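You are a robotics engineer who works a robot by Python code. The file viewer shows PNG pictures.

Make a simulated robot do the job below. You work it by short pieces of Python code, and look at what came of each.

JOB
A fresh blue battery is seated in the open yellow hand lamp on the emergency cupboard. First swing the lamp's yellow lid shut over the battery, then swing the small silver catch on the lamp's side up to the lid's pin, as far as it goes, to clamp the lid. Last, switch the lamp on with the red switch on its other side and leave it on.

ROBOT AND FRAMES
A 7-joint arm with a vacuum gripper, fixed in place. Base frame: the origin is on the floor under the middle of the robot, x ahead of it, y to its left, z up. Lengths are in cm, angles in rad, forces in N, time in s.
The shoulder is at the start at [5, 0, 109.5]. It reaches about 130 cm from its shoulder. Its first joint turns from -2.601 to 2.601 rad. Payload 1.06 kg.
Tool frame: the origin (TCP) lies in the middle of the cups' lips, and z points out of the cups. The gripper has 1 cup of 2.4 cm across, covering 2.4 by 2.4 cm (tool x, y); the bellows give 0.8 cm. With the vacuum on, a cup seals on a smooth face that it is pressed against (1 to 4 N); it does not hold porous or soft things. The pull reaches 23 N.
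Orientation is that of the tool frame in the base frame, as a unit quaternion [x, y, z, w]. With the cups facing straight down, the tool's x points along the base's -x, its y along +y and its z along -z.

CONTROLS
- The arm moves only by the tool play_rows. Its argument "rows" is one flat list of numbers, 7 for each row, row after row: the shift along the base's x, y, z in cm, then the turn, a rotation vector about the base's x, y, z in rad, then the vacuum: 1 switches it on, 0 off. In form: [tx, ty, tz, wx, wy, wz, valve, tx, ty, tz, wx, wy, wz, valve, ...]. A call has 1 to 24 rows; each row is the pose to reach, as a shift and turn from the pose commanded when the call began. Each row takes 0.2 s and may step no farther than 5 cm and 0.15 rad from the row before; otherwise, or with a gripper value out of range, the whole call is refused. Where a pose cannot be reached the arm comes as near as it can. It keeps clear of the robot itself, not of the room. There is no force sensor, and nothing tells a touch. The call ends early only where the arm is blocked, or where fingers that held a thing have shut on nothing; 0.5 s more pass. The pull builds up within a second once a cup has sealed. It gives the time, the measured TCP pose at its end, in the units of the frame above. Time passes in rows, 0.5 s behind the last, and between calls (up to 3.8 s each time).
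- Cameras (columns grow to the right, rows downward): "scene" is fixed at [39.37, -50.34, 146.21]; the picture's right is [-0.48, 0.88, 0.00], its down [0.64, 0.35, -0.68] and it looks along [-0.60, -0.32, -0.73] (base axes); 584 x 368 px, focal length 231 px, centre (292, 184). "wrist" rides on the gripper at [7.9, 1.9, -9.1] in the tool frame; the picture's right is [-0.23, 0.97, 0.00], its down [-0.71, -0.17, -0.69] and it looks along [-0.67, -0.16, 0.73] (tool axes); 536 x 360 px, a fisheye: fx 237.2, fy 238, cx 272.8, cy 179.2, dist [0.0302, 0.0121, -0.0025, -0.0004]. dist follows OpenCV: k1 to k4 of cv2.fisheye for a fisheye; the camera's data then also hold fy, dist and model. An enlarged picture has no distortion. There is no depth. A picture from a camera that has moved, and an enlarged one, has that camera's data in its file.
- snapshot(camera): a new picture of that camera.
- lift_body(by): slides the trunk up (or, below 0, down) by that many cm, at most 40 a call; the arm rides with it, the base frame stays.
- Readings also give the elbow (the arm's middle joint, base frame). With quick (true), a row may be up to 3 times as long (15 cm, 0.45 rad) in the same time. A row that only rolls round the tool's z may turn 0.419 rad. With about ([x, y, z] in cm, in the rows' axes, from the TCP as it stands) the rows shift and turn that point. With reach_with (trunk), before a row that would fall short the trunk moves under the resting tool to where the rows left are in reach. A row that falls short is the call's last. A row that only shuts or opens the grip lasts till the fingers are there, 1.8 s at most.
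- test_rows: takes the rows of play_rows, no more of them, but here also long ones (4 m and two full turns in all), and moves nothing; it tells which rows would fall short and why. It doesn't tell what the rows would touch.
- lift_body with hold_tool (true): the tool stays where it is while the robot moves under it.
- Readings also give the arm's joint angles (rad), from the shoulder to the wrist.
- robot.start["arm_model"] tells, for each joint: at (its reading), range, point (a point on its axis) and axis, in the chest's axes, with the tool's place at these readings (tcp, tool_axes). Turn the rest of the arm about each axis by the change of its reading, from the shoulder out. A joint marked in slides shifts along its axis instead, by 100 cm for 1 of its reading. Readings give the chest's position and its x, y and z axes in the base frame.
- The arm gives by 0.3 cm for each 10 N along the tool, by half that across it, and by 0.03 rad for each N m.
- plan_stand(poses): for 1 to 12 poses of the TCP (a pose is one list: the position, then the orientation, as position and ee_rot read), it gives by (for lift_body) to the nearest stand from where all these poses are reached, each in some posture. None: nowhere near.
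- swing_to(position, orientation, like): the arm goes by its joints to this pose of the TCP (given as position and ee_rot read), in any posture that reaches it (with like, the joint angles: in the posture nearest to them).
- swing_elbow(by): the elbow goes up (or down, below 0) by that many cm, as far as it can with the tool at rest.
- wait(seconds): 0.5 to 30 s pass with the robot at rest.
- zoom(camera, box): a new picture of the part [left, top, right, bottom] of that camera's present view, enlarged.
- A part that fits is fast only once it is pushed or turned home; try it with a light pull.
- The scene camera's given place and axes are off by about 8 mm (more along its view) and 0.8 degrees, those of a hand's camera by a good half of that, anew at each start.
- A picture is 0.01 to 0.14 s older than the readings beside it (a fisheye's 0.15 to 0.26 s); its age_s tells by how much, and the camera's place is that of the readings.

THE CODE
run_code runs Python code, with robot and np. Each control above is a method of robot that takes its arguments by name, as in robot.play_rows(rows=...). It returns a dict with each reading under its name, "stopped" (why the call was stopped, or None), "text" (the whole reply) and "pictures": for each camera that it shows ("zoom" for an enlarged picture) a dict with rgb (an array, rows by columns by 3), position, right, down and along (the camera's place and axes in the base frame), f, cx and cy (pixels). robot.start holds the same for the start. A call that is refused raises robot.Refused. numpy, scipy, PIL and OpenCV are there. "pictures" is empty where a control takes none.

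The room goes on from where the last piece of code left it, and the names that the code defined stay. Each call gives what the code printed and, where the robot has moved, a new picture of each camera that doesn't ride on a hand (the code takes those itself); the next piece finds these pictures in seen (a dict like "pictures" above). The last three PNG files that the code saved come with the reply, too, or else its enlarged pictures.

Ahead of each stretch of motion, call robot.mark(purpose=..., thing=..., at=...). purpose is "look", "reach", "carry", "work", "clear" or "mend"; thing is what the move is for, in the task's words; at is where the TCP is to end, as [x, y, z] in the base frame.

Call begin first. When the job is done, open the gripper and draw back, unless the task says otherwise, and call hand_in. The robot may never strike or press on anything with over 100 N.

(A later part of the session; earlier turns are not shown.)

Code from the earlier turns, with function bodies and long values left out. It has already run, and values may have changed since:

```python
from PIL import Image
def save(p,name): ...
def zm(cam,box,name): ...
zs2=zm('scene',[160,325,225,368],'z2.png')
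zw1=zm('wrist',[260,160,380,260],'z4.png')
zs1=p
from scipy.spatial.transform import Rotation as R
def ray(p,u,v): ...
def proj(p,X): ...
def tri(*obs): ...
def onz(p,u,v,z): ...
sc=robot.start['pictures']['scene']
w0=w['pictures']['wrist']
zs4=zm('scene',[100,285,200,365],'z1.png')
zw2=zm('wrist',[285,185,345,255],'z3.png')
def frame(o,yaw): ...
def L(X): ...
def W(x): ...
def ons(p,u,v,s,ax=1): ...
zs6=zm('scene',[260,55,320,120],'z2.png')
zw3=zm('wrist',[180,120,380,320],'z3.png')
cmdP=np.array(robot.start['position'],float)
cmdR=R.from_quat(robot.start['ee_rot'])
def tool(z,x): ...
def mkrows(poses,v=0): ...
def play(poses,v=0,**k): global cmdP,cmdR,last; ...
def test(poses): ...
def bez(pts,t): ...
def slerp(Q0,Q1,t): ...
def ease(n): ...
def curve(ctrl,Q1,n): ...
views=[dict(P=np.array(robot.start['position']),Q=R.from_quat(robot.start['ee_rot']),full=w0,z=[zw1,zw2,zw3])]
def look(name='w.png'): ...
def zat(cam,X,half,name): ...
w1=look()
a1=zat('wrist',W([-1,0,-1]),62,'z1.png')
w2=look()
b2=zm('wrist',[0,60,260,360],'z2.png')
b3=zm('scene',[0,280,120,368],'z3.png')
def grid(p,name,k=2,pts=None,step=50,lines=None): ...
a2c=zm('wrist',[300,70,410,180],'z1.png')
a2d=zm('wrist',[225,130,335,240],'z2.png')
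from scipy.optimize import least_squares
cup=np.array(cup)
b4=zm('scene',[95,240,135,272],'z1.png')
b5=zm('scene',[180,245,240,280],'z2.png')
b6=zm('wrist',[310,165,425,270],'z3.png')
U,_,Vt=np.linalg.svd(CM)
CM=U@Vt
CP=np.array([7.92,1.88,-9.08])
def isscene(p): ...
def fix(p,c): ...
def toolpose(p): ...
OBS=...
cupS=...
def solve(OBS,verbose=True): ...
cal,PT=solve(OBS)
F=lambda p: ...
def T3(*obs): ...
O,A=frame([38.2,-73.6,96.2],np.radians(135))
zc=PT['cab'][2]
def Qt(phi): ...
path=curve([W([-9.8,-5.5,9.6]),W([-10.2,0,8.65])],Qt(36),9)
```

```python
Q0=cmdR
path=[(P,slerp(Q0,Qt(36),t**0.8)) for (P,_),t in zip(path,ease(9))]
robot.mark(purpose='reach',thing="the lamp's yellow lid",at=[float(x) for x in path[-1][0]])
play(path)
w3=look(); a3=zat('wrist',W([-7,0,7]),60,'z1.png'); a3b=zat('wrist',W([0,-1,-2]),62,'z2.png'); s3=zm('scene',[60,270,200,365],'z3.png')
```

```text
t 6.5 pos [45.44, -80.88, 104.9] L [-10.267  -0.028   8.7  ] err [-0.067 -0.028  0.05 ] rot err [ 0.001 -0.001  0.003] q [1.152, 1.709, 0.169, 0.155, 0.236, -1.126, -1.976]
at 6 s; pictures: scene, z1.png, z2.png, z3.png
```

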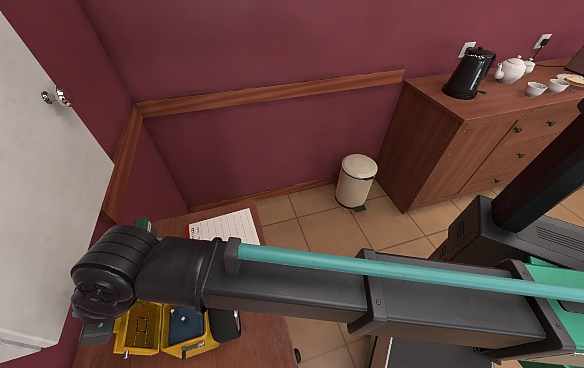

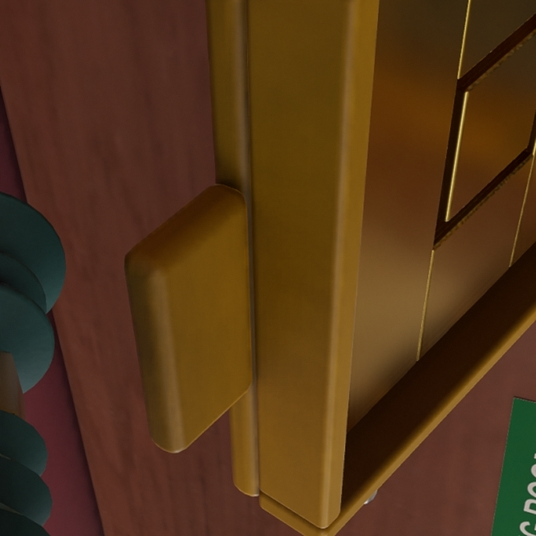

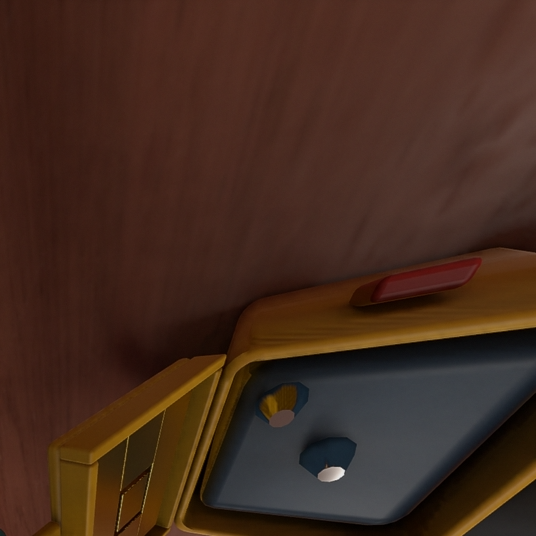

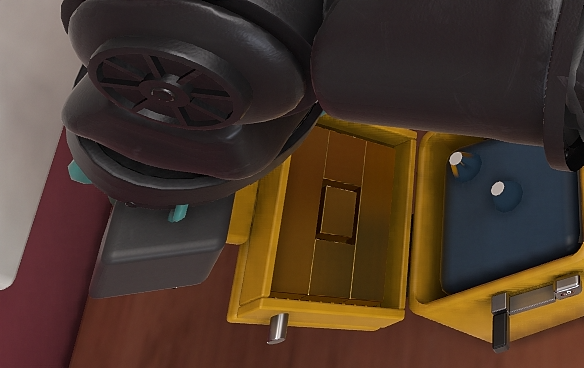

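```python
OBS['term'].append((a3b,331,474,1)); OBS['term2'].append((a3b,281,418,1)); OBS['lidfL'].append((a3b,93,464,2)); OBS['lidfR'].append((a3,327,529,4))
cal,PT=solve(OBS)
print('tabR',T3((zs4,105,216),(a2d,355,475),(a3,156,450)),'tabL',T3((zs4,124,120),(a3,125,258)))
print('pin tip',T3((zs4,182,337),(a3,370,497)))
print('sw tb',T3((a2c,182,150),(a3b,388,281)),'tf',T3((a2c,252,131),(a3b,481,258)))
a3c=zm('wrist',[150,180,450,360],'z1.png'); grid(w3,'z2.png')
```

```text
cal [-0.116  0.274  0.959 -0.007 -0.002 -0.002  0.934 -1.234  0.689 -0.013
  0.001 -0.003  1.259] sd [0.025 0.035 0.057 0.003 0.002 0.005 0.359 0.36  0.118 0.006 0.007 0.002
 0.009] rms 1.1679402678147108 6.4462864712830354
term [ 38.236 -73.426  96.648] [0.098 0.148 0.448] [0.048 0.052 0.119]
term2 [ 38.273 -76.273  96.581] [-1.942 -1.838  0.381] [0.051 0.054 0.112]
lidfL [ 40.072 -80.514 103.975] [-6.213 -3.565  7.775] [0.051 0.044 0.087]
lidfR [ 45.263 -75.167 104.024] [-6.102  3.887  7.824] [0.058 0.069 0.082]
ev1 [ 57.633 -62.299  85.407] [ -5.75   21.732 -10.793] [0.441 0.186 0.478]
ev1b [ 54.668 -61.001  85.844] [ -2.736  20.554 -10.356] [0.174 0.165 0.32 ]
ev2 [ 41.662 -48.675  85.234] [ 15.177  20.073 -10.966] [0.123 0.292 0.333]
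ev3 [ 61.78  -25.781  84.926] [ 17.139  50.487 -11.274] [0.295 0.531 0.42 ]
ev4 [ 78.366 -39.142  84.427] [ -4.036  52.767 -11.773] [1.095 1.116 0.804]
log1 [ 28.696 -85.307  85.477] [ -1.558 -14.999 -10.723] [0.123 0.155 0.284]
log2 [  4.885 -83.798  85.548] [ 16.346 -30.768 -10.652] [0.174 0.226 0.397]
log3 [ 14.707 -72.536  85.388] [ 17.365 -15.859 -10.812] [0.12  0.129 0.241]
log4 [ 19.711 -96.882  85.968] [ -3.39  -29.537 -10.232] [0.171 0.222 0.303]
key [  24.206 -100.171  128.036] [ -8.893 -28.684  31.836] [0.214 0.342 0.277]
cab [  22.803 -104.392  110.712] [-10.886 -32.661  14.512] [0.151 0.215 0.208]
tabR (array([-7.748,  1.637,  9.006]), [0.02, 0.13, 0.14]) tabL (array([-7.687, -1.325,  9.13 ]), [0.01, 0.01])
pin tip (array([-6.018,  5.198,  6.333]), [0.1, 0.1])
sw tb (array([-0.64 , -4.646, -3.173]), [0.06, 0.06]) tf (array([ 0.962, -4.782, -2.94 ]), [0.03, 0.03])
at 6 s; pictures: z1.png, z2.png
```

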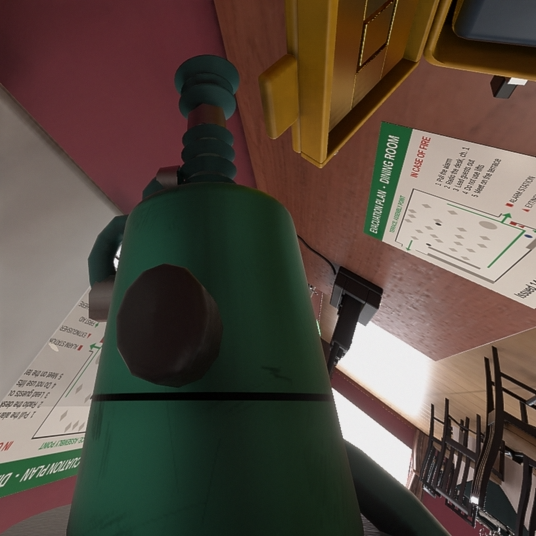

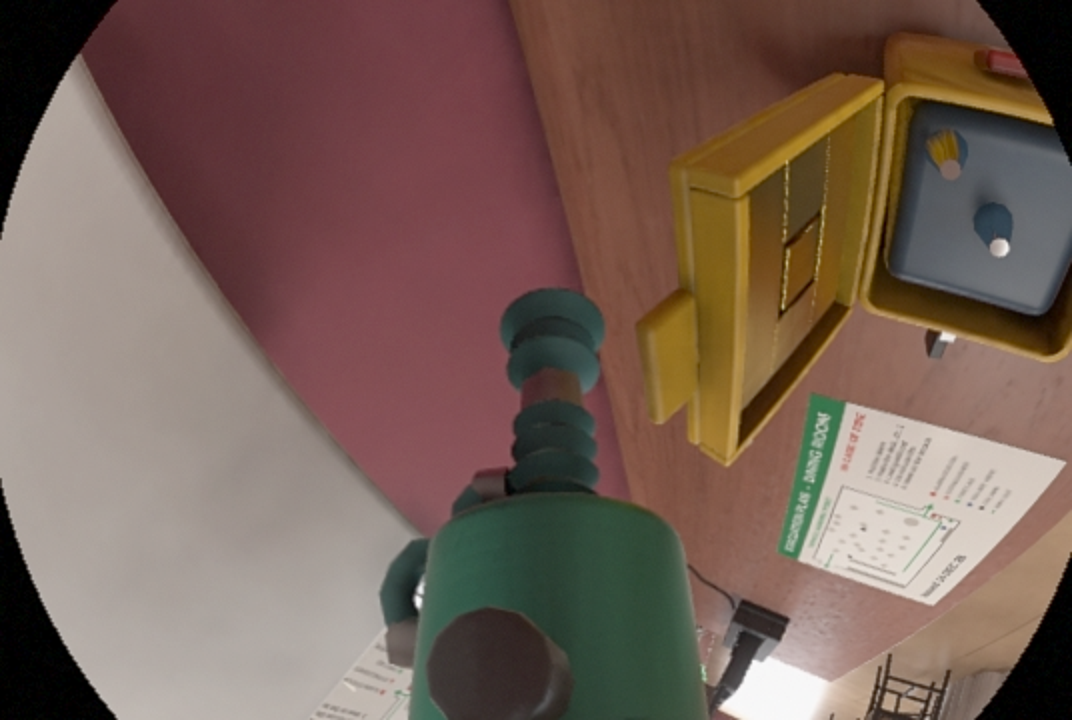

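```python
H=np.array([-4.05,-0.05])
def lidpose(th):
    ph=36*th/110; t=np.radians(th); f=np.radians(ph)
    u=np.array([np.cos(t),np.sin(t)]); n=np.array([-np.sin(t),np.cos(t)]); a=np.array([np.sin(f),np.cos(f)]); e=np.array([np.cos(f),-np.sin(f)])
    lip=H+9.6*u+1.3*n-1.6*a if th>90-ph else H+8.0*u+1.3*n
    p=lip-1.2*e
    return W([p[0],0.05,p[1]]),Qt(ph)
ths=109*(1-ease(18))
path=[lidpose(t) for t in ths]
print(L(path[0][0]),L(path[-1][0]))
robot.mark(purpose='work',thing="the lamp's yellow lid",at=[float(x) for x in path[-1][0]])
play(path)
w4=look(); a4=zat('wrist',W([0,-2,0]),130,'z1.png'); s4=zm('scene',[140,280,260,368],'z3.png')
```

```text
[-9.897  0.05   8.167] [2.75 0.05 1.25]
t 10.6 pos [36.21, -71.61, 97.4] L [ 2.814 -0.     1.2  ] err [ 0.064 -0.05  -0.05 ] rot err [ 0.003 -0.001 -0.001] q [1.159, 1.663, 0.161, 0.147, 0.002, -1.667, -1.943]
at 11 s; pictures: scene, w.png, z1.png, z3.png
```

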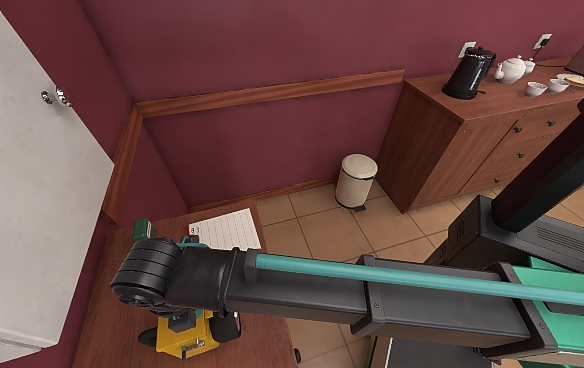

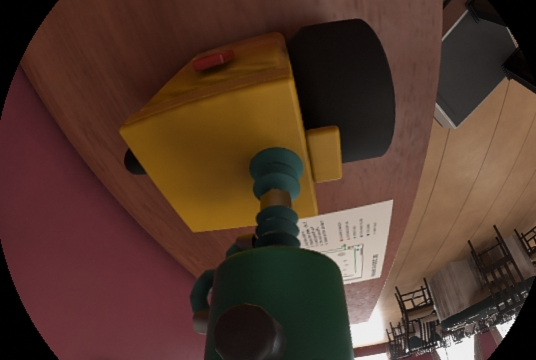

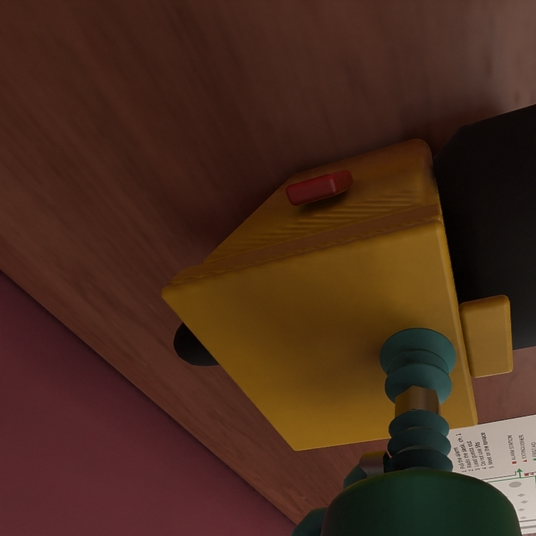

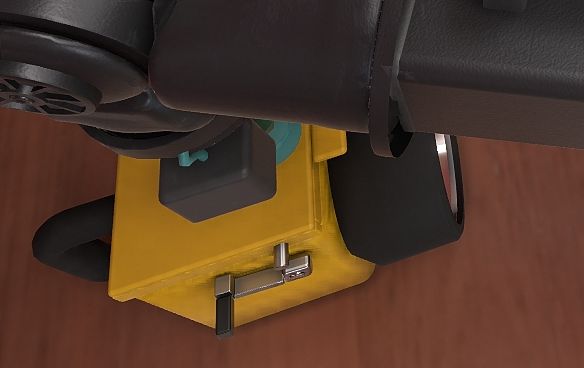

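```python
a4b=zm('wrist',[180,30,300,110],'z1.png'); grid(a4b,'z1.png'); views[-1]['z'].append(a4b)
a4c=zm('wrist',[225,130,335,240],'z2.png'); views[-1]['z'].append(a4c)
s4b=zm('scene',[160,325,225,368],'z3.png'); grid(s4b,'z3.png')
```

```text
at 11 s; pictures: z1.png, z2.png, z3.png
```

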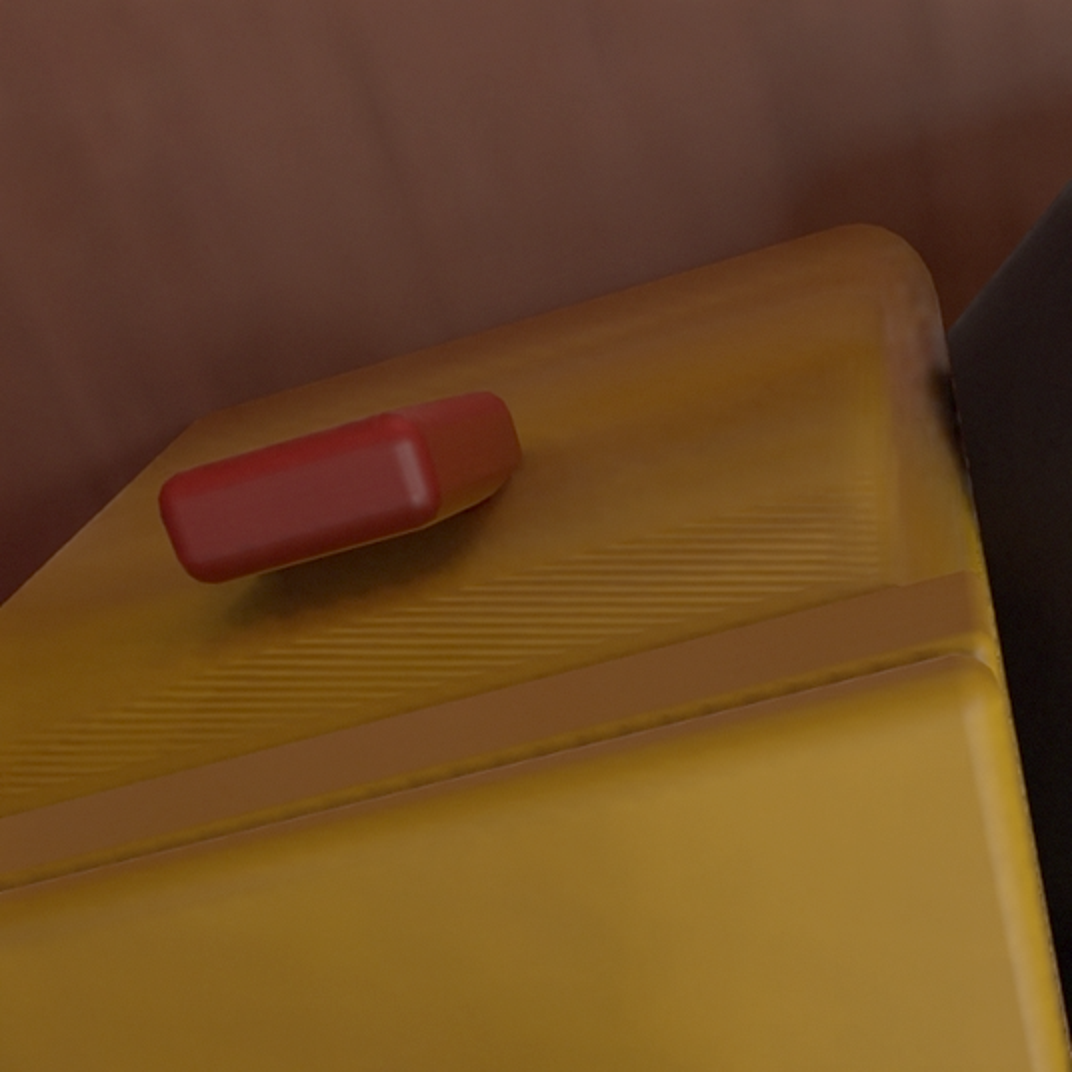

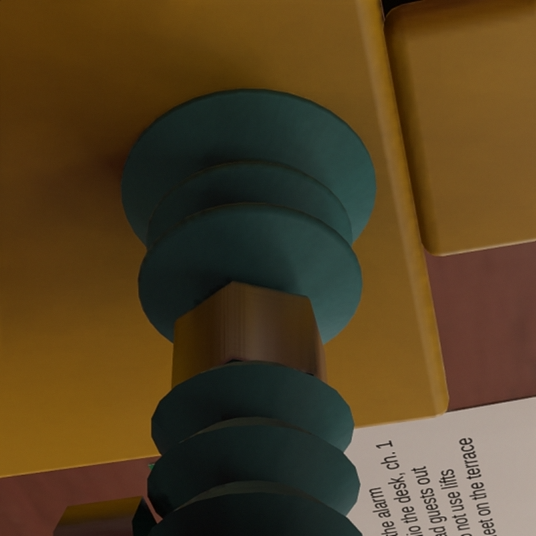

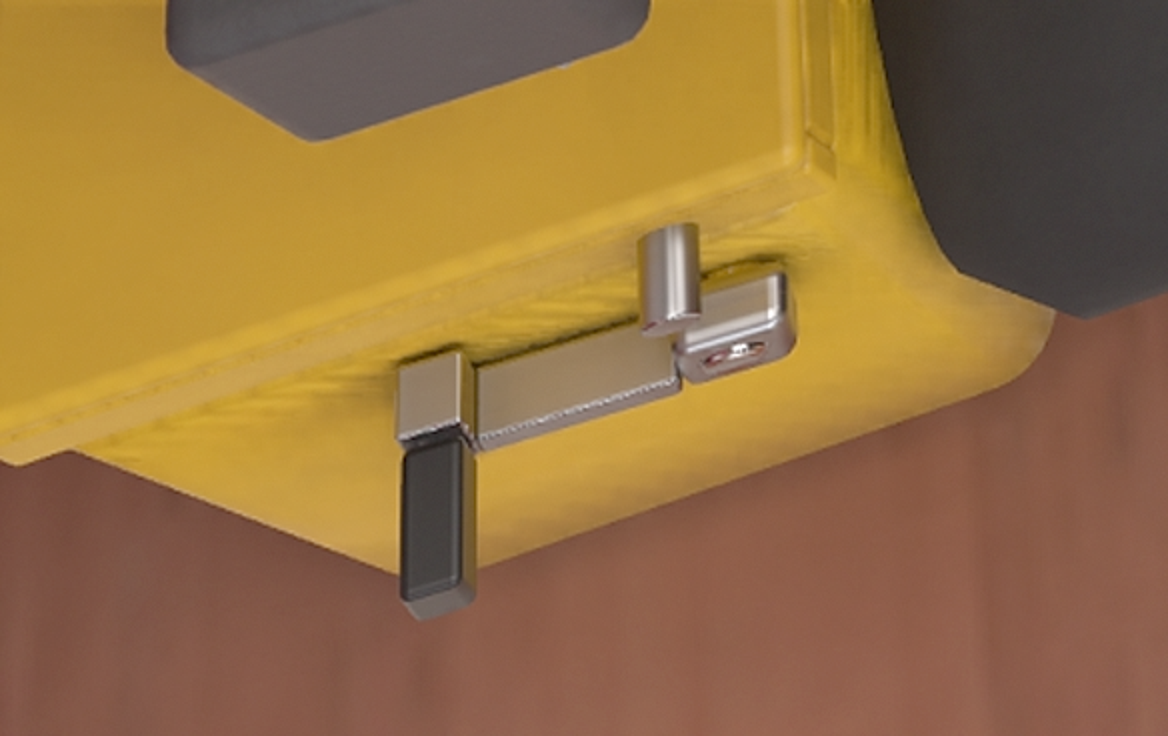

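```python
def Qs(beta):
    "tilt about the lamp's forward axis; beta>0: wrist on the catch side"
    b=np.radians(beta); return tool([0,-np.sin(b),-np.cos(b)],[0,-np.cos(b),np.sin(b)])
path=curve([W([2.75,0.5,5.5]),W([1,11,6]),W([-0.3,8.8,-3.4])],Qs(80),15)
for P,Q in path:
    zt=A@Q.as_matrix()[:,2]; l=L(P); print(l,'wrist',l-19.3*zt)
test(path)
robot.mark(purpose='reach',thing="the small silver catch",at=[float(x) for x in W([-0.3,5.5,-3.8])])
play(path)
w5=look(); a5=zat('wrist',W([0.8,4.5,-0.8]),55,'z1.png'); grid(a5,'z1.png'); s5=zm('scene',[160,325,225,368],'z3.png')
```

```text
[2.745 0.118 1.627] wrist [ 2.745  0.938 20.91 ]
[2.722 0.31  2.138] wrist [ 2.722  2.321 21.333]
[2.663 0.702 2.723] wrist [ 2.663  4.241 21.696]
[2.556 1.353 3.307] wrist [ 2.556  6.695 21.853]
[2.389 2.282 3.799] wrist [ 2.389  9.616 21.651]
[2.159 3.447 4.105] wrist [ 2.159 12.853 20.958]
[1.873 4.754 4.144] wrist [ 1.873 16.193 19.688]
[1.544 6.067 3.858] wrist [ 1.544 19.389 17.823]
[1.195 7.245 3.231] wrist [ 1.195 22.208 15.421]
[0.846 8.168 2.292] wrist [ 0.846 24.476 12.614]
[0.52  8.773 1.116] wrist [ 0.52  26.109  9.597]
[ 0.234  9.06  -0.18 ] wrist [ 0.234 27.13   6.6  ]
[-0.002  9.09  -1.455] wrist [-0.002 27.644  3.859]
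[-0.18   8.966 -2.569] wrist [-0.18  27.813  1.587]
[-0.3  8.8 -3.4] wrist [-0.3   27.807 -0.049]
every row is in reach
t 14.0 pos [44.58, -67.78, 92.74] L [-0.396  8.627 -3.46 ] err [-0.096 -0.173 -0.06 ] rot err [ 0.    -0.002  0.003] q [0.798, 1.398, 0.152, 0.138, -1.398, -1.529, -1.4]
at 14 s; pictures: scene, w.png, z1.png, z3.png
```

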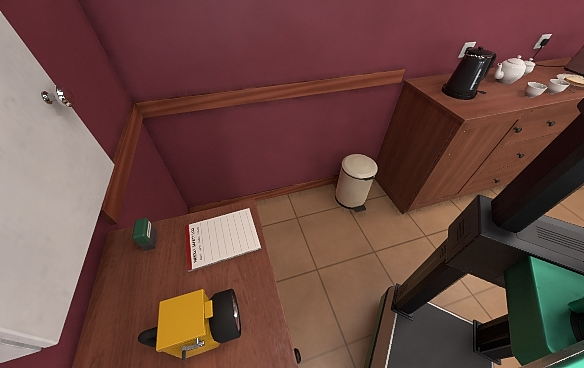

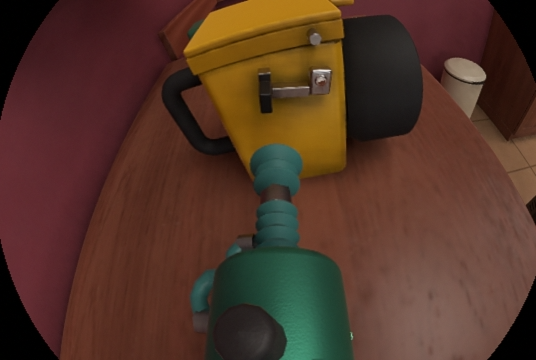

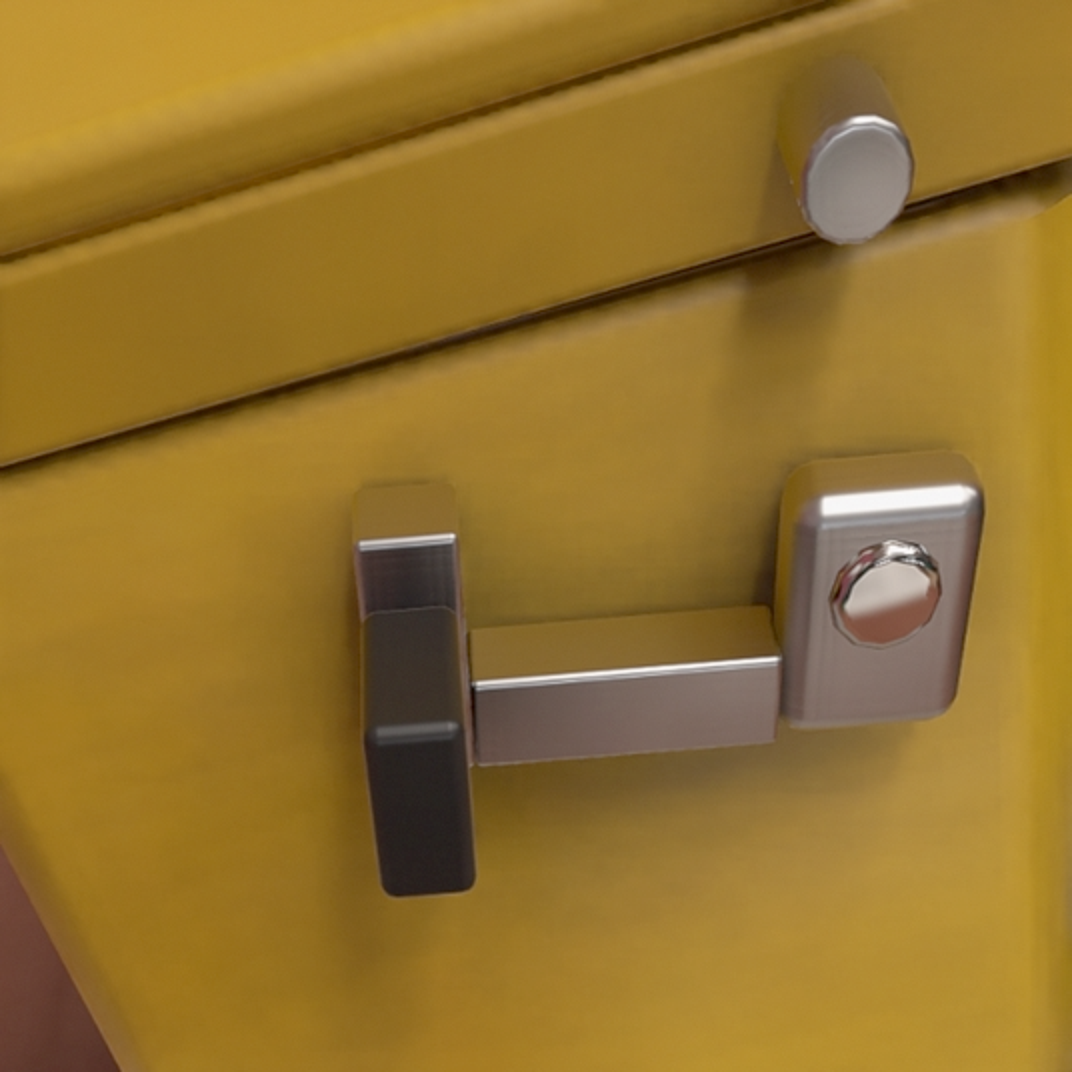

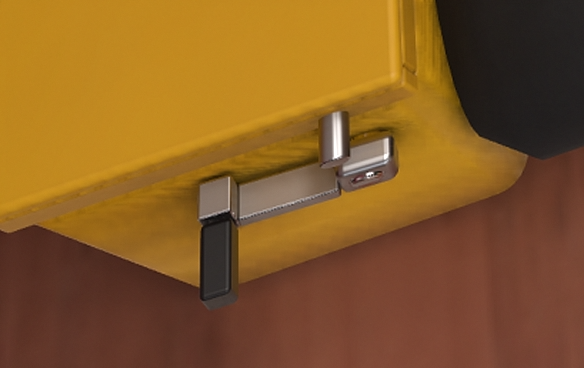

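```python
OBS.update({
 'pivot':[(s5,367,177,2),(a5,443,298,2)],
 'pin':[(s5,335,163,2),(a5,429,90,1)],
 'hook_b':[(s5,200,220,1.5),(a5,179,272,1.5)],
 'hook_f':[(s5,230,211,1.5),(a5,228,269,1.5)],
 'knob_tb':[(s5,202,301,2),(a5,185,369,2),(a2c,222,499,2),(a1,373,337,2)],
 'knob_tf':[(s5,230,292,2),(a5,229,366,2),(a2c,236,496,2),(a1,385,332,2)],
 'knob_bb':[(s5,209,309,2),(a5,193,447,2)],
 'knob_bf':[(s5,237,300,2),(a5,236,444,2)],
 'arm_b':[(s5,240,219,2),(a5,237,343,2)],
 'arm_f':[(s5,338,189,2),(a5,390,330,2)],
})
s6=zm('scene',[180,200,270,275],'z1.png'); s7=zm('scene',[135,280,250,365],'z2.png'); a5b=zm('wrist',[160,0,430,200],'z3.png'); views[-1]['z'].append(a5b)
def vid(p):
    for i,v in enumerate(views):
        if np.allclose(v['full']['position'],p['position'],atol=0.3): return i
    return None
DV={}
def fix2(p,c,dv):
    q=fix(p,c)
    if not isscene(p):
        d=dv.get(vid(p))
        if d is not None:
            q['position']=q['position']+d[:3]; M=R.from_rotvec(d[3:]).as_matrix()
            for k in('right','down','along'): q[k]=M@q[k]
    return q
def solve2(OBS,verbose=True):
    names=list(OBS); X0=[tri(*[o[:3] for o in OBS[n]])[0] for n in names]; nv=len(views); k=13+6*nv
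    def res(x):
        c=x[:12]; rc=x[12]; r=[c[:3]/np.array([.45,.45,.7]),c[3:6]/0.008,c[6:9]/np.array([.8,.8,1.2]),c[9:]/0.014,[(rc-1.22)/0.03]]
        dv={i:x[13+6*i:19+6*i] for i in range(nv)}
        for d in dv.values(): r+= [d[:3]/0.07,d[3:]/0.002]
        cache={}
        for i,n in enumerate(names):
            X=x[k+3*i:k+3+3*i]
            for p,u,v,s in OBS[n]:
                if id(p) not in cache: cache[id(p)]=fix2(p,c,dv)
                r.append((proj(cache[id(p)],X)[0]-[u,v])/(s*0.8))
        for p,pw,pts,sg in [(a2d,a2d,cup[::3],0.015)]+[(a,b,d,0.12) for a,b,d in cupS]:
            T,M=toolpose(pw); q=fix(p,c)
            for u,v in pts:
                o,d=ray(q,u,v); o=M.T@(o-T); d=M.T@d; y=o-d*(o[2]+0.03)/d[2]; r.append([(np.hypot(y[0],y[1])-rc)/sg])
        return np.concatenate(r)
    s=least_squares(res,np.concatenate([np.zeros(12),[1.2],np.zeros(6*nv)]+X0),loss='soft_l1',max_nfev=40)
    sd=np.sqrt(np.diag(np.linalg.inv(s.jac.T@s.jac)))
    P={n:s.x[k+3*i:k+3+3*i] for i,n in enumerate(names)}
    if verbose:
        print('cal',s.x[:13],'sd',sd[:13],'rms',np.sqrt(np.mean(s.fun**2)),np.abs(s.fun).max())
        for i,n in enumerate(names): print(n,L(P[n]),sd[k+3*i:k+3+3*i])
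    return s.x[:12],{i:s.x[13+6*i:19+6*i] for i in range(nv)},P
cal,DV,PT=solve2(OBS)
F=lambda p:fix2(p,cal,DV)
print(DV); print('TCP from cam',L(toolpose(w5)[0]))
```

```text
cal [-0.141  0.421  0.379  0.003 -0.001  0.    -0.009 -0.091 -0.149  0.004
  0.021 -0.     1.319] sd [0.049 0.049 0.221 0.004 0.004 0.005 0.376 0.418 0.217 0.007 0.007 0.003
 0.025] rms 3.3711103315387994 27.766987155259102
term [0.095 0.257 0.457] [0.147 0.134 0.212]
term2 [-1.96  -1.727  0.357] [0.154 0.133 0.226]
lidfL [-6.399 -3.251  7.762] [0.148 0.08  0.119]
lidfR [-6.271  4.278  7.923] [0.162 0.11  0.134]
ev1 [ -5.727  22.198 -11.675] [0.62  0.283 0.597]
ev1b [ -2.488  20.869 -10.729] [0.541 0.347 0.587]
ev2 [ 15.7    20.188 -11.031] [0.391 0.426 0.562]
ev3 [ 17.854  50.725 -11.373] [1.022 1.074 0.864]
ev4 [ -3.503  54.63  -12.73 ] [1.367 0.889 0.903]
log1 [ -1.533 -15.277 -11.411] [0.146 0.193 0.39 ]
log2 [ 15.994 -31.417 -12.254] [0.526 0.631 1.519]
log3 [ 17.651 -16.04  -11.597] [0.188 0.184 0.388]
log4 [ -3.74  -30.184 -11.386] [0.253 0.455 0.8  ]
key [-10.397 -28.806  31.77 ] [1.263 1.213 0.293]
cab [-12.453 -33.142  13.848] [0.933 1.07  0.535]
pivot [ 2.821  5.691 -0.503] [0.146 0.189 0.551]
pin [2.784 5.763 1.785] [0.145 0.178 0.525]
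hook_b [-0.171  5.665  0.573] [0.135 0.202 0.521]
hook_f [0.388 5.669 0.472] [0.137 0.199 0.525]
knob_tb [-0.478  6.075 -0.392] [0.254 0.216 0.357]
knob_tf [ 0.065  6.096 -0.544] [0.249 0.198 0.358]
knob_bb [-0.425  6.976 -0.88 ] [0.141 0.209 0.538]
knob_bf [ 0.094  6.979 -0.971] [0.143 0.207 0.543]
arm_b [ 0.279  5.659 -0.482] [0.14  0.206 0.537]
arm_f [ 2.159  5.671 -0.776] [0.146 0.195 0.551]
{0: array([-0.154, -0.118,  0.016, -0.001,  0.   ,  0.002]), 1: array([ 0.052, -0.035, -0.099, -0.   , -0.   ,  0.002]), 2: array([ 0.445,  0.014,  0.078, -0.   , -0.001,  0.006]), 3: array([ 0.541, -0.089,  0.036, -0.004,  0.001, -0.   ]), 4: array([ 0.,  0., -0., -0., -0., -0.]), 5: array([-0.058,  0.017,  0.589,  0.007,  0.01 ,  0.   ])}
TCP from cam [-0.352  8.72  -3.5  ]
at 14 s; pictures: z1.png, z2.png, z3.png
```

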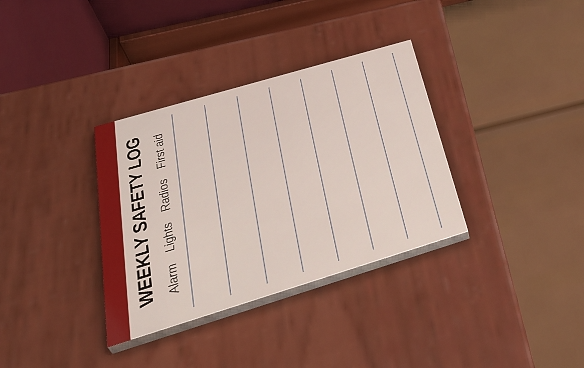

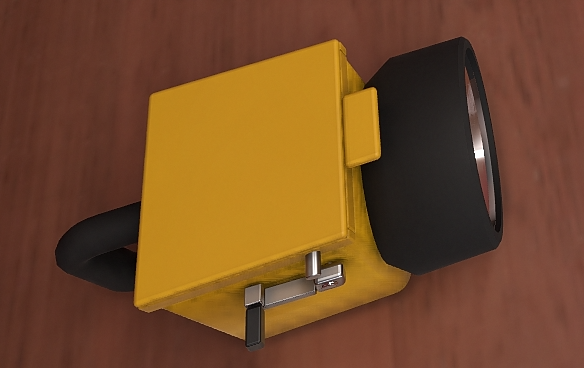

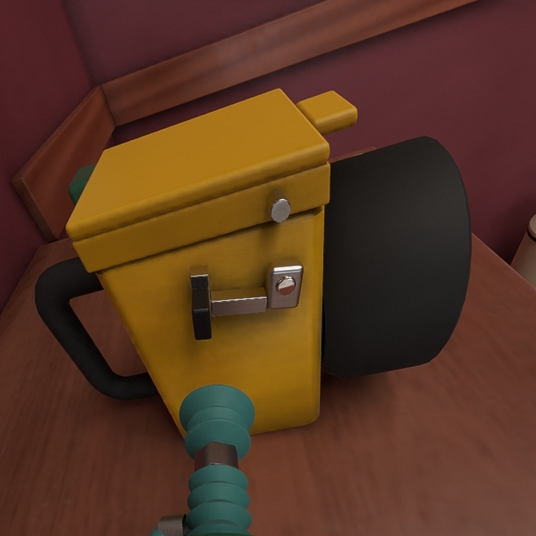

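```python
import inspect,time
OBS['log1'][0]=(s6,130,340,1);OBS['log2'][0]=(s6,411,40,1);OBS['log3'][0]=(s6,468,232,1);OBS['log4'][0]=(s6,95,126,1)
_ls=least_squares
def least_squares(f,x,**k):
    s=_ls(f,x,x_scale='jac',method='lm',max_nfev=4000) if False else _ls(f,x,x_scale='jac',max_nfev=15)
    return _ls(f,s.x,x_scale='jac',loss='soft_l1',f_scale=2,max_nfev=15)
t0=time.time()
cal,DV,PT=solve2(OBS); print(time.time()-t0)
for n in OBS: print(n,[tuple(np.round(proj(F(p),PT[n])[0]-[u,v],1).tolist()) for p,u,v,s in OBS[n]])
print(DV)
```

```text
cal [-0.128  0.361  0.997  0.001 -0.001  0.003  0.069 -0.721  0.47  -0.004
  0.017 -0.001  1.253] sd [0.029 0.027 0.072 0.002 0.003 0.004 0.212 0.24  0.091 0.004 0.004 0.002
 0.009] rms 0.5583944751687477 3.3283859920906167
term [0.093 0.088 0.585] [0.045 0.059 0.075]
term2 [-1.905 -1.892  0.538] [0.044 0.059 0.075]
lidfL [-6.171 -3.594  7.889] [0.051 0.051 0.069]
lidfR [-6.133  3.792  7.916] [0.054 0.059 0.071]
ev1 [ -5.752  21.706 -11.337] [0.318 0.136 0.278]
ev1b [ -2.64   20.647 -10.683] [0.164 0.14  0.197]
ev2 [ 15.275  20.19  -11.033] [0.133 0.265 0.262]
ev3 [ 17.144  50.598 -11.46 ] [0.342 0.517 0.369]
ev4 [ -4.016  53.055 -12.219] [0.724 0.697 0.52 ]
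log1 [ -1.345 -15.133 -10.76 ] [0.078 0.129 0.203]
log2 [ 16.785 -30.804 -10.694] [0.128 0.178 0.239]
log3 [ 17.568 -16.054 -10.754] [0.07  0.121 0.13 ]
log4 [ -3.156 -29.707 -10.528] [0.093 0.148 0.179]
key [ -9.065 -28.812  31.538] [0.221 0.322 0.236]
cab [-10.745 -32.817  14.249] [0.153 0.221 0.204]
pivot [ 2.599  4.974 -1.799] [0.057 0.062 0.083]
pin [2.593 5.061 0.592] [0.053 0.055 0.078]
hook_b [-0.469  4.969 -0.644] [0.05  0.067 0.079]
hook_f [ 0.105  4.97  -0.757] [0.051 0.065 0.079]
knob_tb [-0.536  6.305 -1.081] [0.053 0.067 0.081]
knob_tf [-0.032  6.319 -1.163] [0.053 0.065 0.081]
knob_bb [-0.746  6.289 -2.158] [0.055 0.077 0.091]
knob_bf [-0.219  6.284 -2.261] [0.056 0.074 0.091]
arm_b [-0.016  4.95  -1.741] [0.054 0.072 0.085]
arm_f [ 1.914  4.947 -2.075] [0.057 0.065 0.084]
3.735358476638794
term [(-0.3, -0.0), (-0.3, -0.4), (0.1, 0.4), (0.1, 0.1)]
term2 [(-0.1, 0.1), (-0.6, 0.1), (0.7, 0.2)]
lidfL [(-0.2, 0.3), (0.9, -0.4), (0.9, -0.0), (-2.3, -0.7)]
lidfR [(0.5, 0.2), (0.9, 0.2), (-2.5, -1.6)]
ev1 [(-0.3, -0.4), (0.2, 0.4)]
ev1b [(2.7, 1.2), (-1.1, -0.5), (0.2, -0.6)]
ev2 [(0.0, 0.0), (0.3, 0.2), (-0.3, -0.3)]
ev3 [(0.1, -0.1), (0.2, -0.3), (-0.4, 1.0)]
ev4 [(-0.1, 0.1), (-1.3, -0.8), (1.4, 0.5)]
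log1 [(0.2, 0.0), (0.3, 0.3), (-0.9, 0.0)]
log2 [(-0.3, -0.1), (0.7, -0.5)]
log3 [(0.7, 0.2), (-1.0, 0.6), (-0.0, -0.1)]
log4 [(-0.2, -0.0), (-0.3, 0.0), (1.1, -0.2)]
key [(0.2, 1.3), (-0.8, 1.3)]
cab [(0.2, 0.3), (-0.2, 0.2)]
pivot [(0.1, 0.0), (-0.1, -0.0)]
pin [(0.3, 0.1), (-0.0, -0.0)]
hook_b [(-0.3, -0.0), (0.2, 0.0)]
hook_f [(0.3, 0.0), (-0.2, -0.0)]
knob_tb [(0.6, -0.9), (-0.2, 0.2), (-1.2, 1.4), (1.1, -0.2)]
knob_tf [(-0.4, 0.4), (0.0, -0.2), (0.3, -0.2), (0.1, -0.8)]
knob_bb [(0.3, 0.0), (-0.2, -0.0)]
knob_bf [(0.3, 0.0), (-0.2, -0.0)]
arm_b [(-0.6, -0.0), (0.4, 0.0)]
arm_f [(-0.1, -0.0), (0.1, 0.0)]
{0: array([-0.023, -0.034,  0.013, -0.001, -0.   ,  0.   ]), 1: array([-0.025,  0.009, -0.066, -0.001,  0.001, -0.001]), 2: array([ 0.077,  0.13 ,  0.038,  0.001, -0.001,  0.   ]), 3: array([-0.043, -0.103,  0.041,  0.   ,  0.001, -0.   ]), 4: array([-0., -0., -0., -0., -0.,  0.]), 5: array([ 0.041, -0.043,  0.005, -0.   , -0.   ,  0.   ])}
at 14 s; pictures: none, as the robot has not moved
```

```python
PV=np.array([2.6,-1.8])
def catchpose(psi,t=2.17,r=2.97,s=5.3):
    a=np.radians(psi); p=PV+r*np.array([np.cos(a),np.sin(a)])+t*np.array([-np.sin(a),np.cos(a)])
    return W([p[0],s,p[1]]),Qs(80)
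P0=catchpose(181)[0]; print(L(P0))
play(curve([W([-0.35,7.4,-4.1]),P0],Qs(80),4))
path=[catchpose(181-(181-89)*t) for t in ease(16)]
robot.mark(purpose='work',thing="the small silver catch",at=[float(x) for x in path[-1][0]])
play(path)
w6=look(); a6=zat('wrist',W([2,5,0]),55,'z1.png'); grid(a6,'z1.png'); s8=zm('scene',[160,325,225,368],'z3.png')
```

```text
[-0.332  5.3   -4.022]
t 15.2 pos [42.11, -70.14, 92.15] L [-0.318  5.211 -4.05 ] err [ 0.013 -0.089 -0.028] rot err [ 0.    -0.002  0.003] q [0.843, 1.391, 0.154, 0.14, -1.405, -1.484, -1.401]
t 18.8 pos [41.52, -69.79, 97.28] L [0.346 5.042 1.08 ] err [-0.136 -0.258 -0.127] rot err [ 0.    -0.002  0.003] q [0.843, 1.456, 0.145, 0.133, -1.4, -1.492, -1.466]
at 19 s; pictures: scene, w.png, z1.png, z3.png
```

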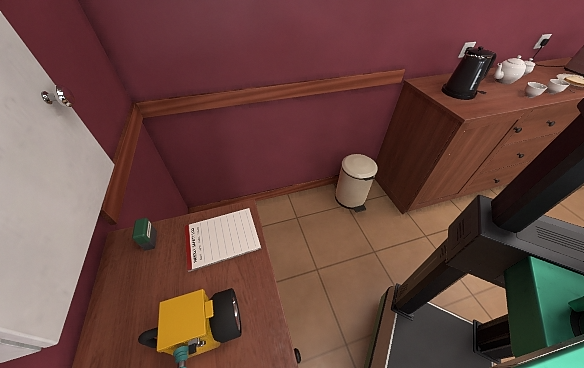

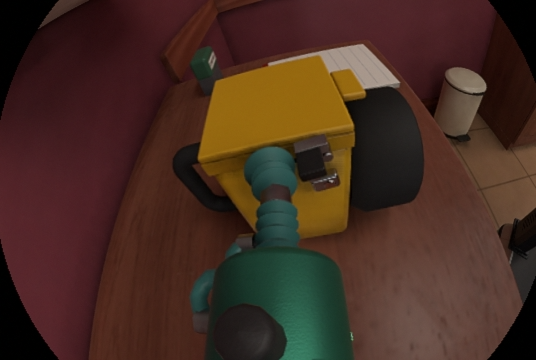

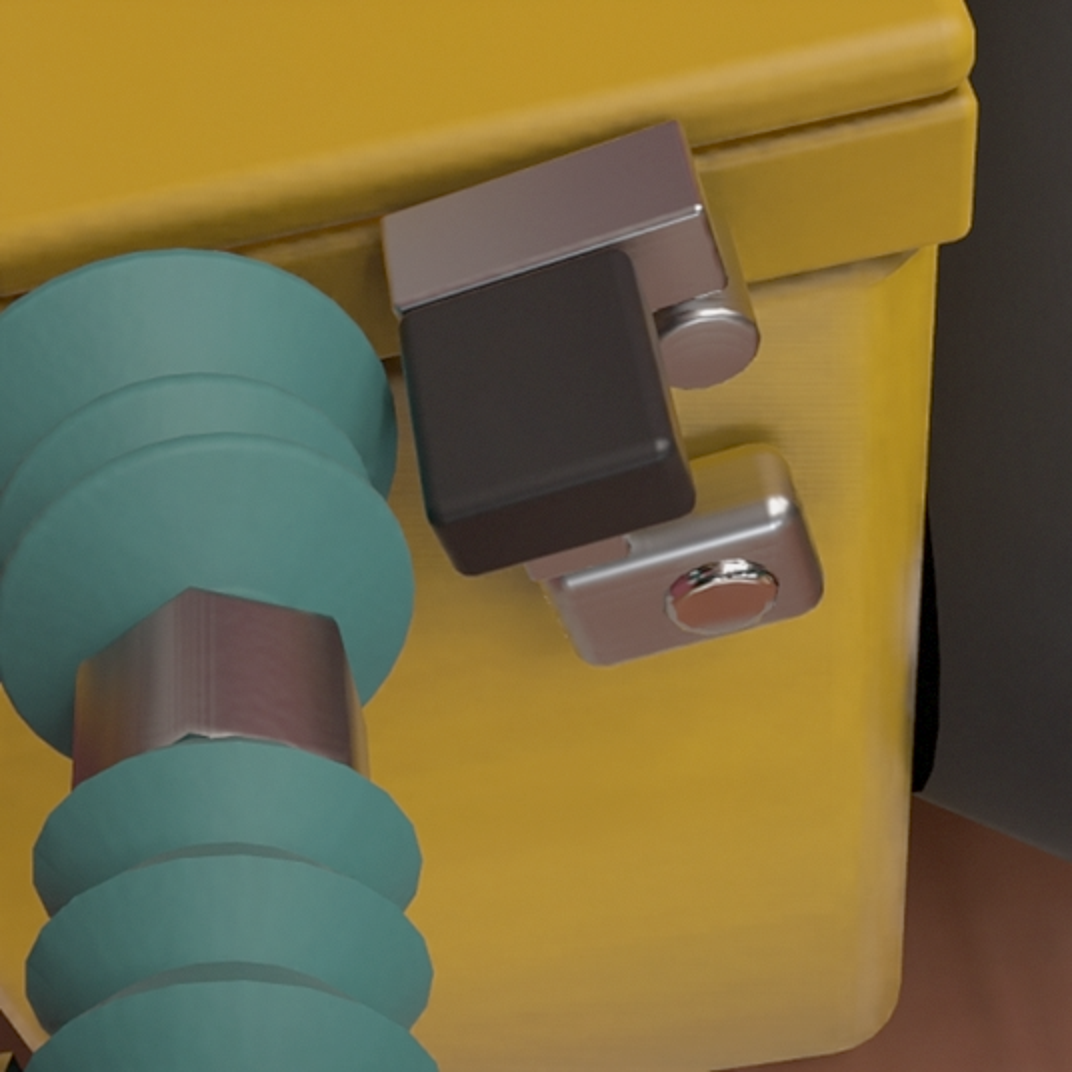

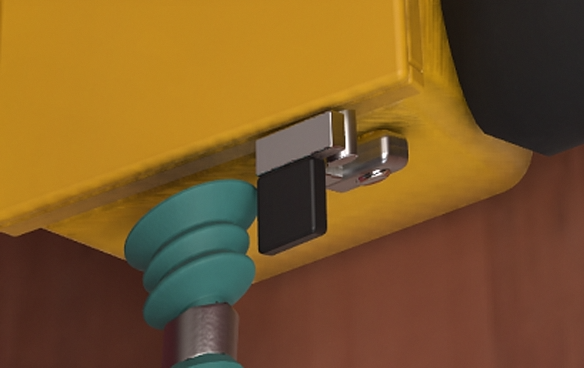

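```python
pv=T3((s8,375,178),(a6,361,300)); pn=T3((s8,343,162),(a6,354,176)); hb=T3((s8,332,145),(a6,350,104)); hf=T3((s8,345,148),(a6,364,144)); ht=T3((s8,257,175),(a6,198,156))
print(pv,pn,hb,hf,ht,sep='\n')
ang=lambda v:np.degrees(np.arctan2(v[2],v[0]))
print('open',ang(L(PT['hook_b'])-L(PT['pivot'])),ang(L(PT['hook_f'])-L(PT['pivot'])),'now',ang(hb[0]-pv[0]),ang(hf[0]-pv[0]),'pin',ang(pn[0]-pv[0]),'top edge',ang(hb[0]-ht[0]))
print('TCP',L(toolpose(w6)[0]))
s9=zm('scene',[135,280,250,365],'z2.png')
Image.fromarray(np.dstack([s7['rgb'].mean(2),s9['rgb'].mean(2),s9['rgb'].mean(2)]).astype(np.uint8)).resize((1168,736)).point(lambda x:min(255,x*1.7)).save('z1.png')
```

```text
(array([ 2.799,  5.078, -1.426]), [0.07, 0.07])
(array([2.796, 5.138, 0.911]), [0.04, 0.04])
(array([2.826, 4.977, 1.772]), [0.03, 0.03])
(array([2.925, 4.97 , 1.176]), [0.03, 0.03])
(array([1.314, 5.011, 1.527]), [0.01, 0.01])
open 159.36535373845 157.3308270231748 now 89.51779628586185 87.21265842691403 pin 90.06771508501083 top edge 9.190660709217452
TCP [0.296 5.071 1.042]
at 19 s; pictures: z2.png, z1.png
```

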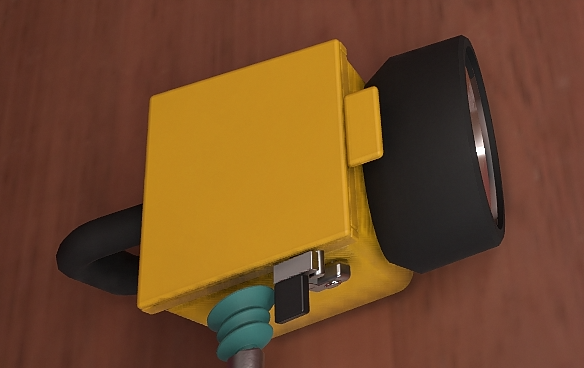

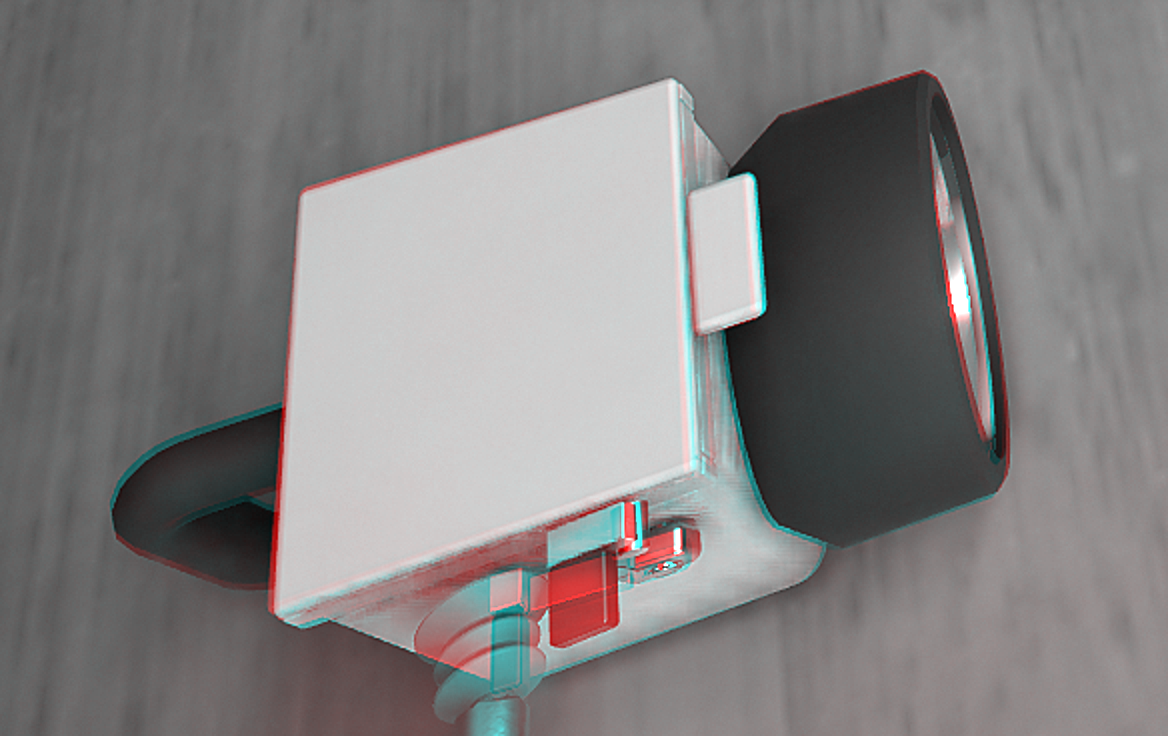

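```python
path=curve([cmdP+np.array([0.7,0.05,0.12])@A],Qs(80),4)
robot.mark(purpose='work',thing="the small silver catch",at=[float(x) for x in path[-1][0]])
play(path)
w7=look(); a7=zat('wrist',W([2.5,5,0]),55,'z1.png'); grid(a7,'z1.png'); s10=zm('scene',[160,325,225,368],'z3.png'); s11=zm('scene',[135,280,250,365],'z2.png')
```

```text
t 19.9 pos [41.1, -69.13, 97.48] L [1.11  5.211 1.28 ] err [-0.072 -0.139 -0.047] rot err [ 0.001 -0.003 -0.001] q [0.845, 1.457, 0.141, 0.129, -1.4, -1.492, -1.466]
at 20 s; pictures: scene, z1.png, z3.png, z2.png
```

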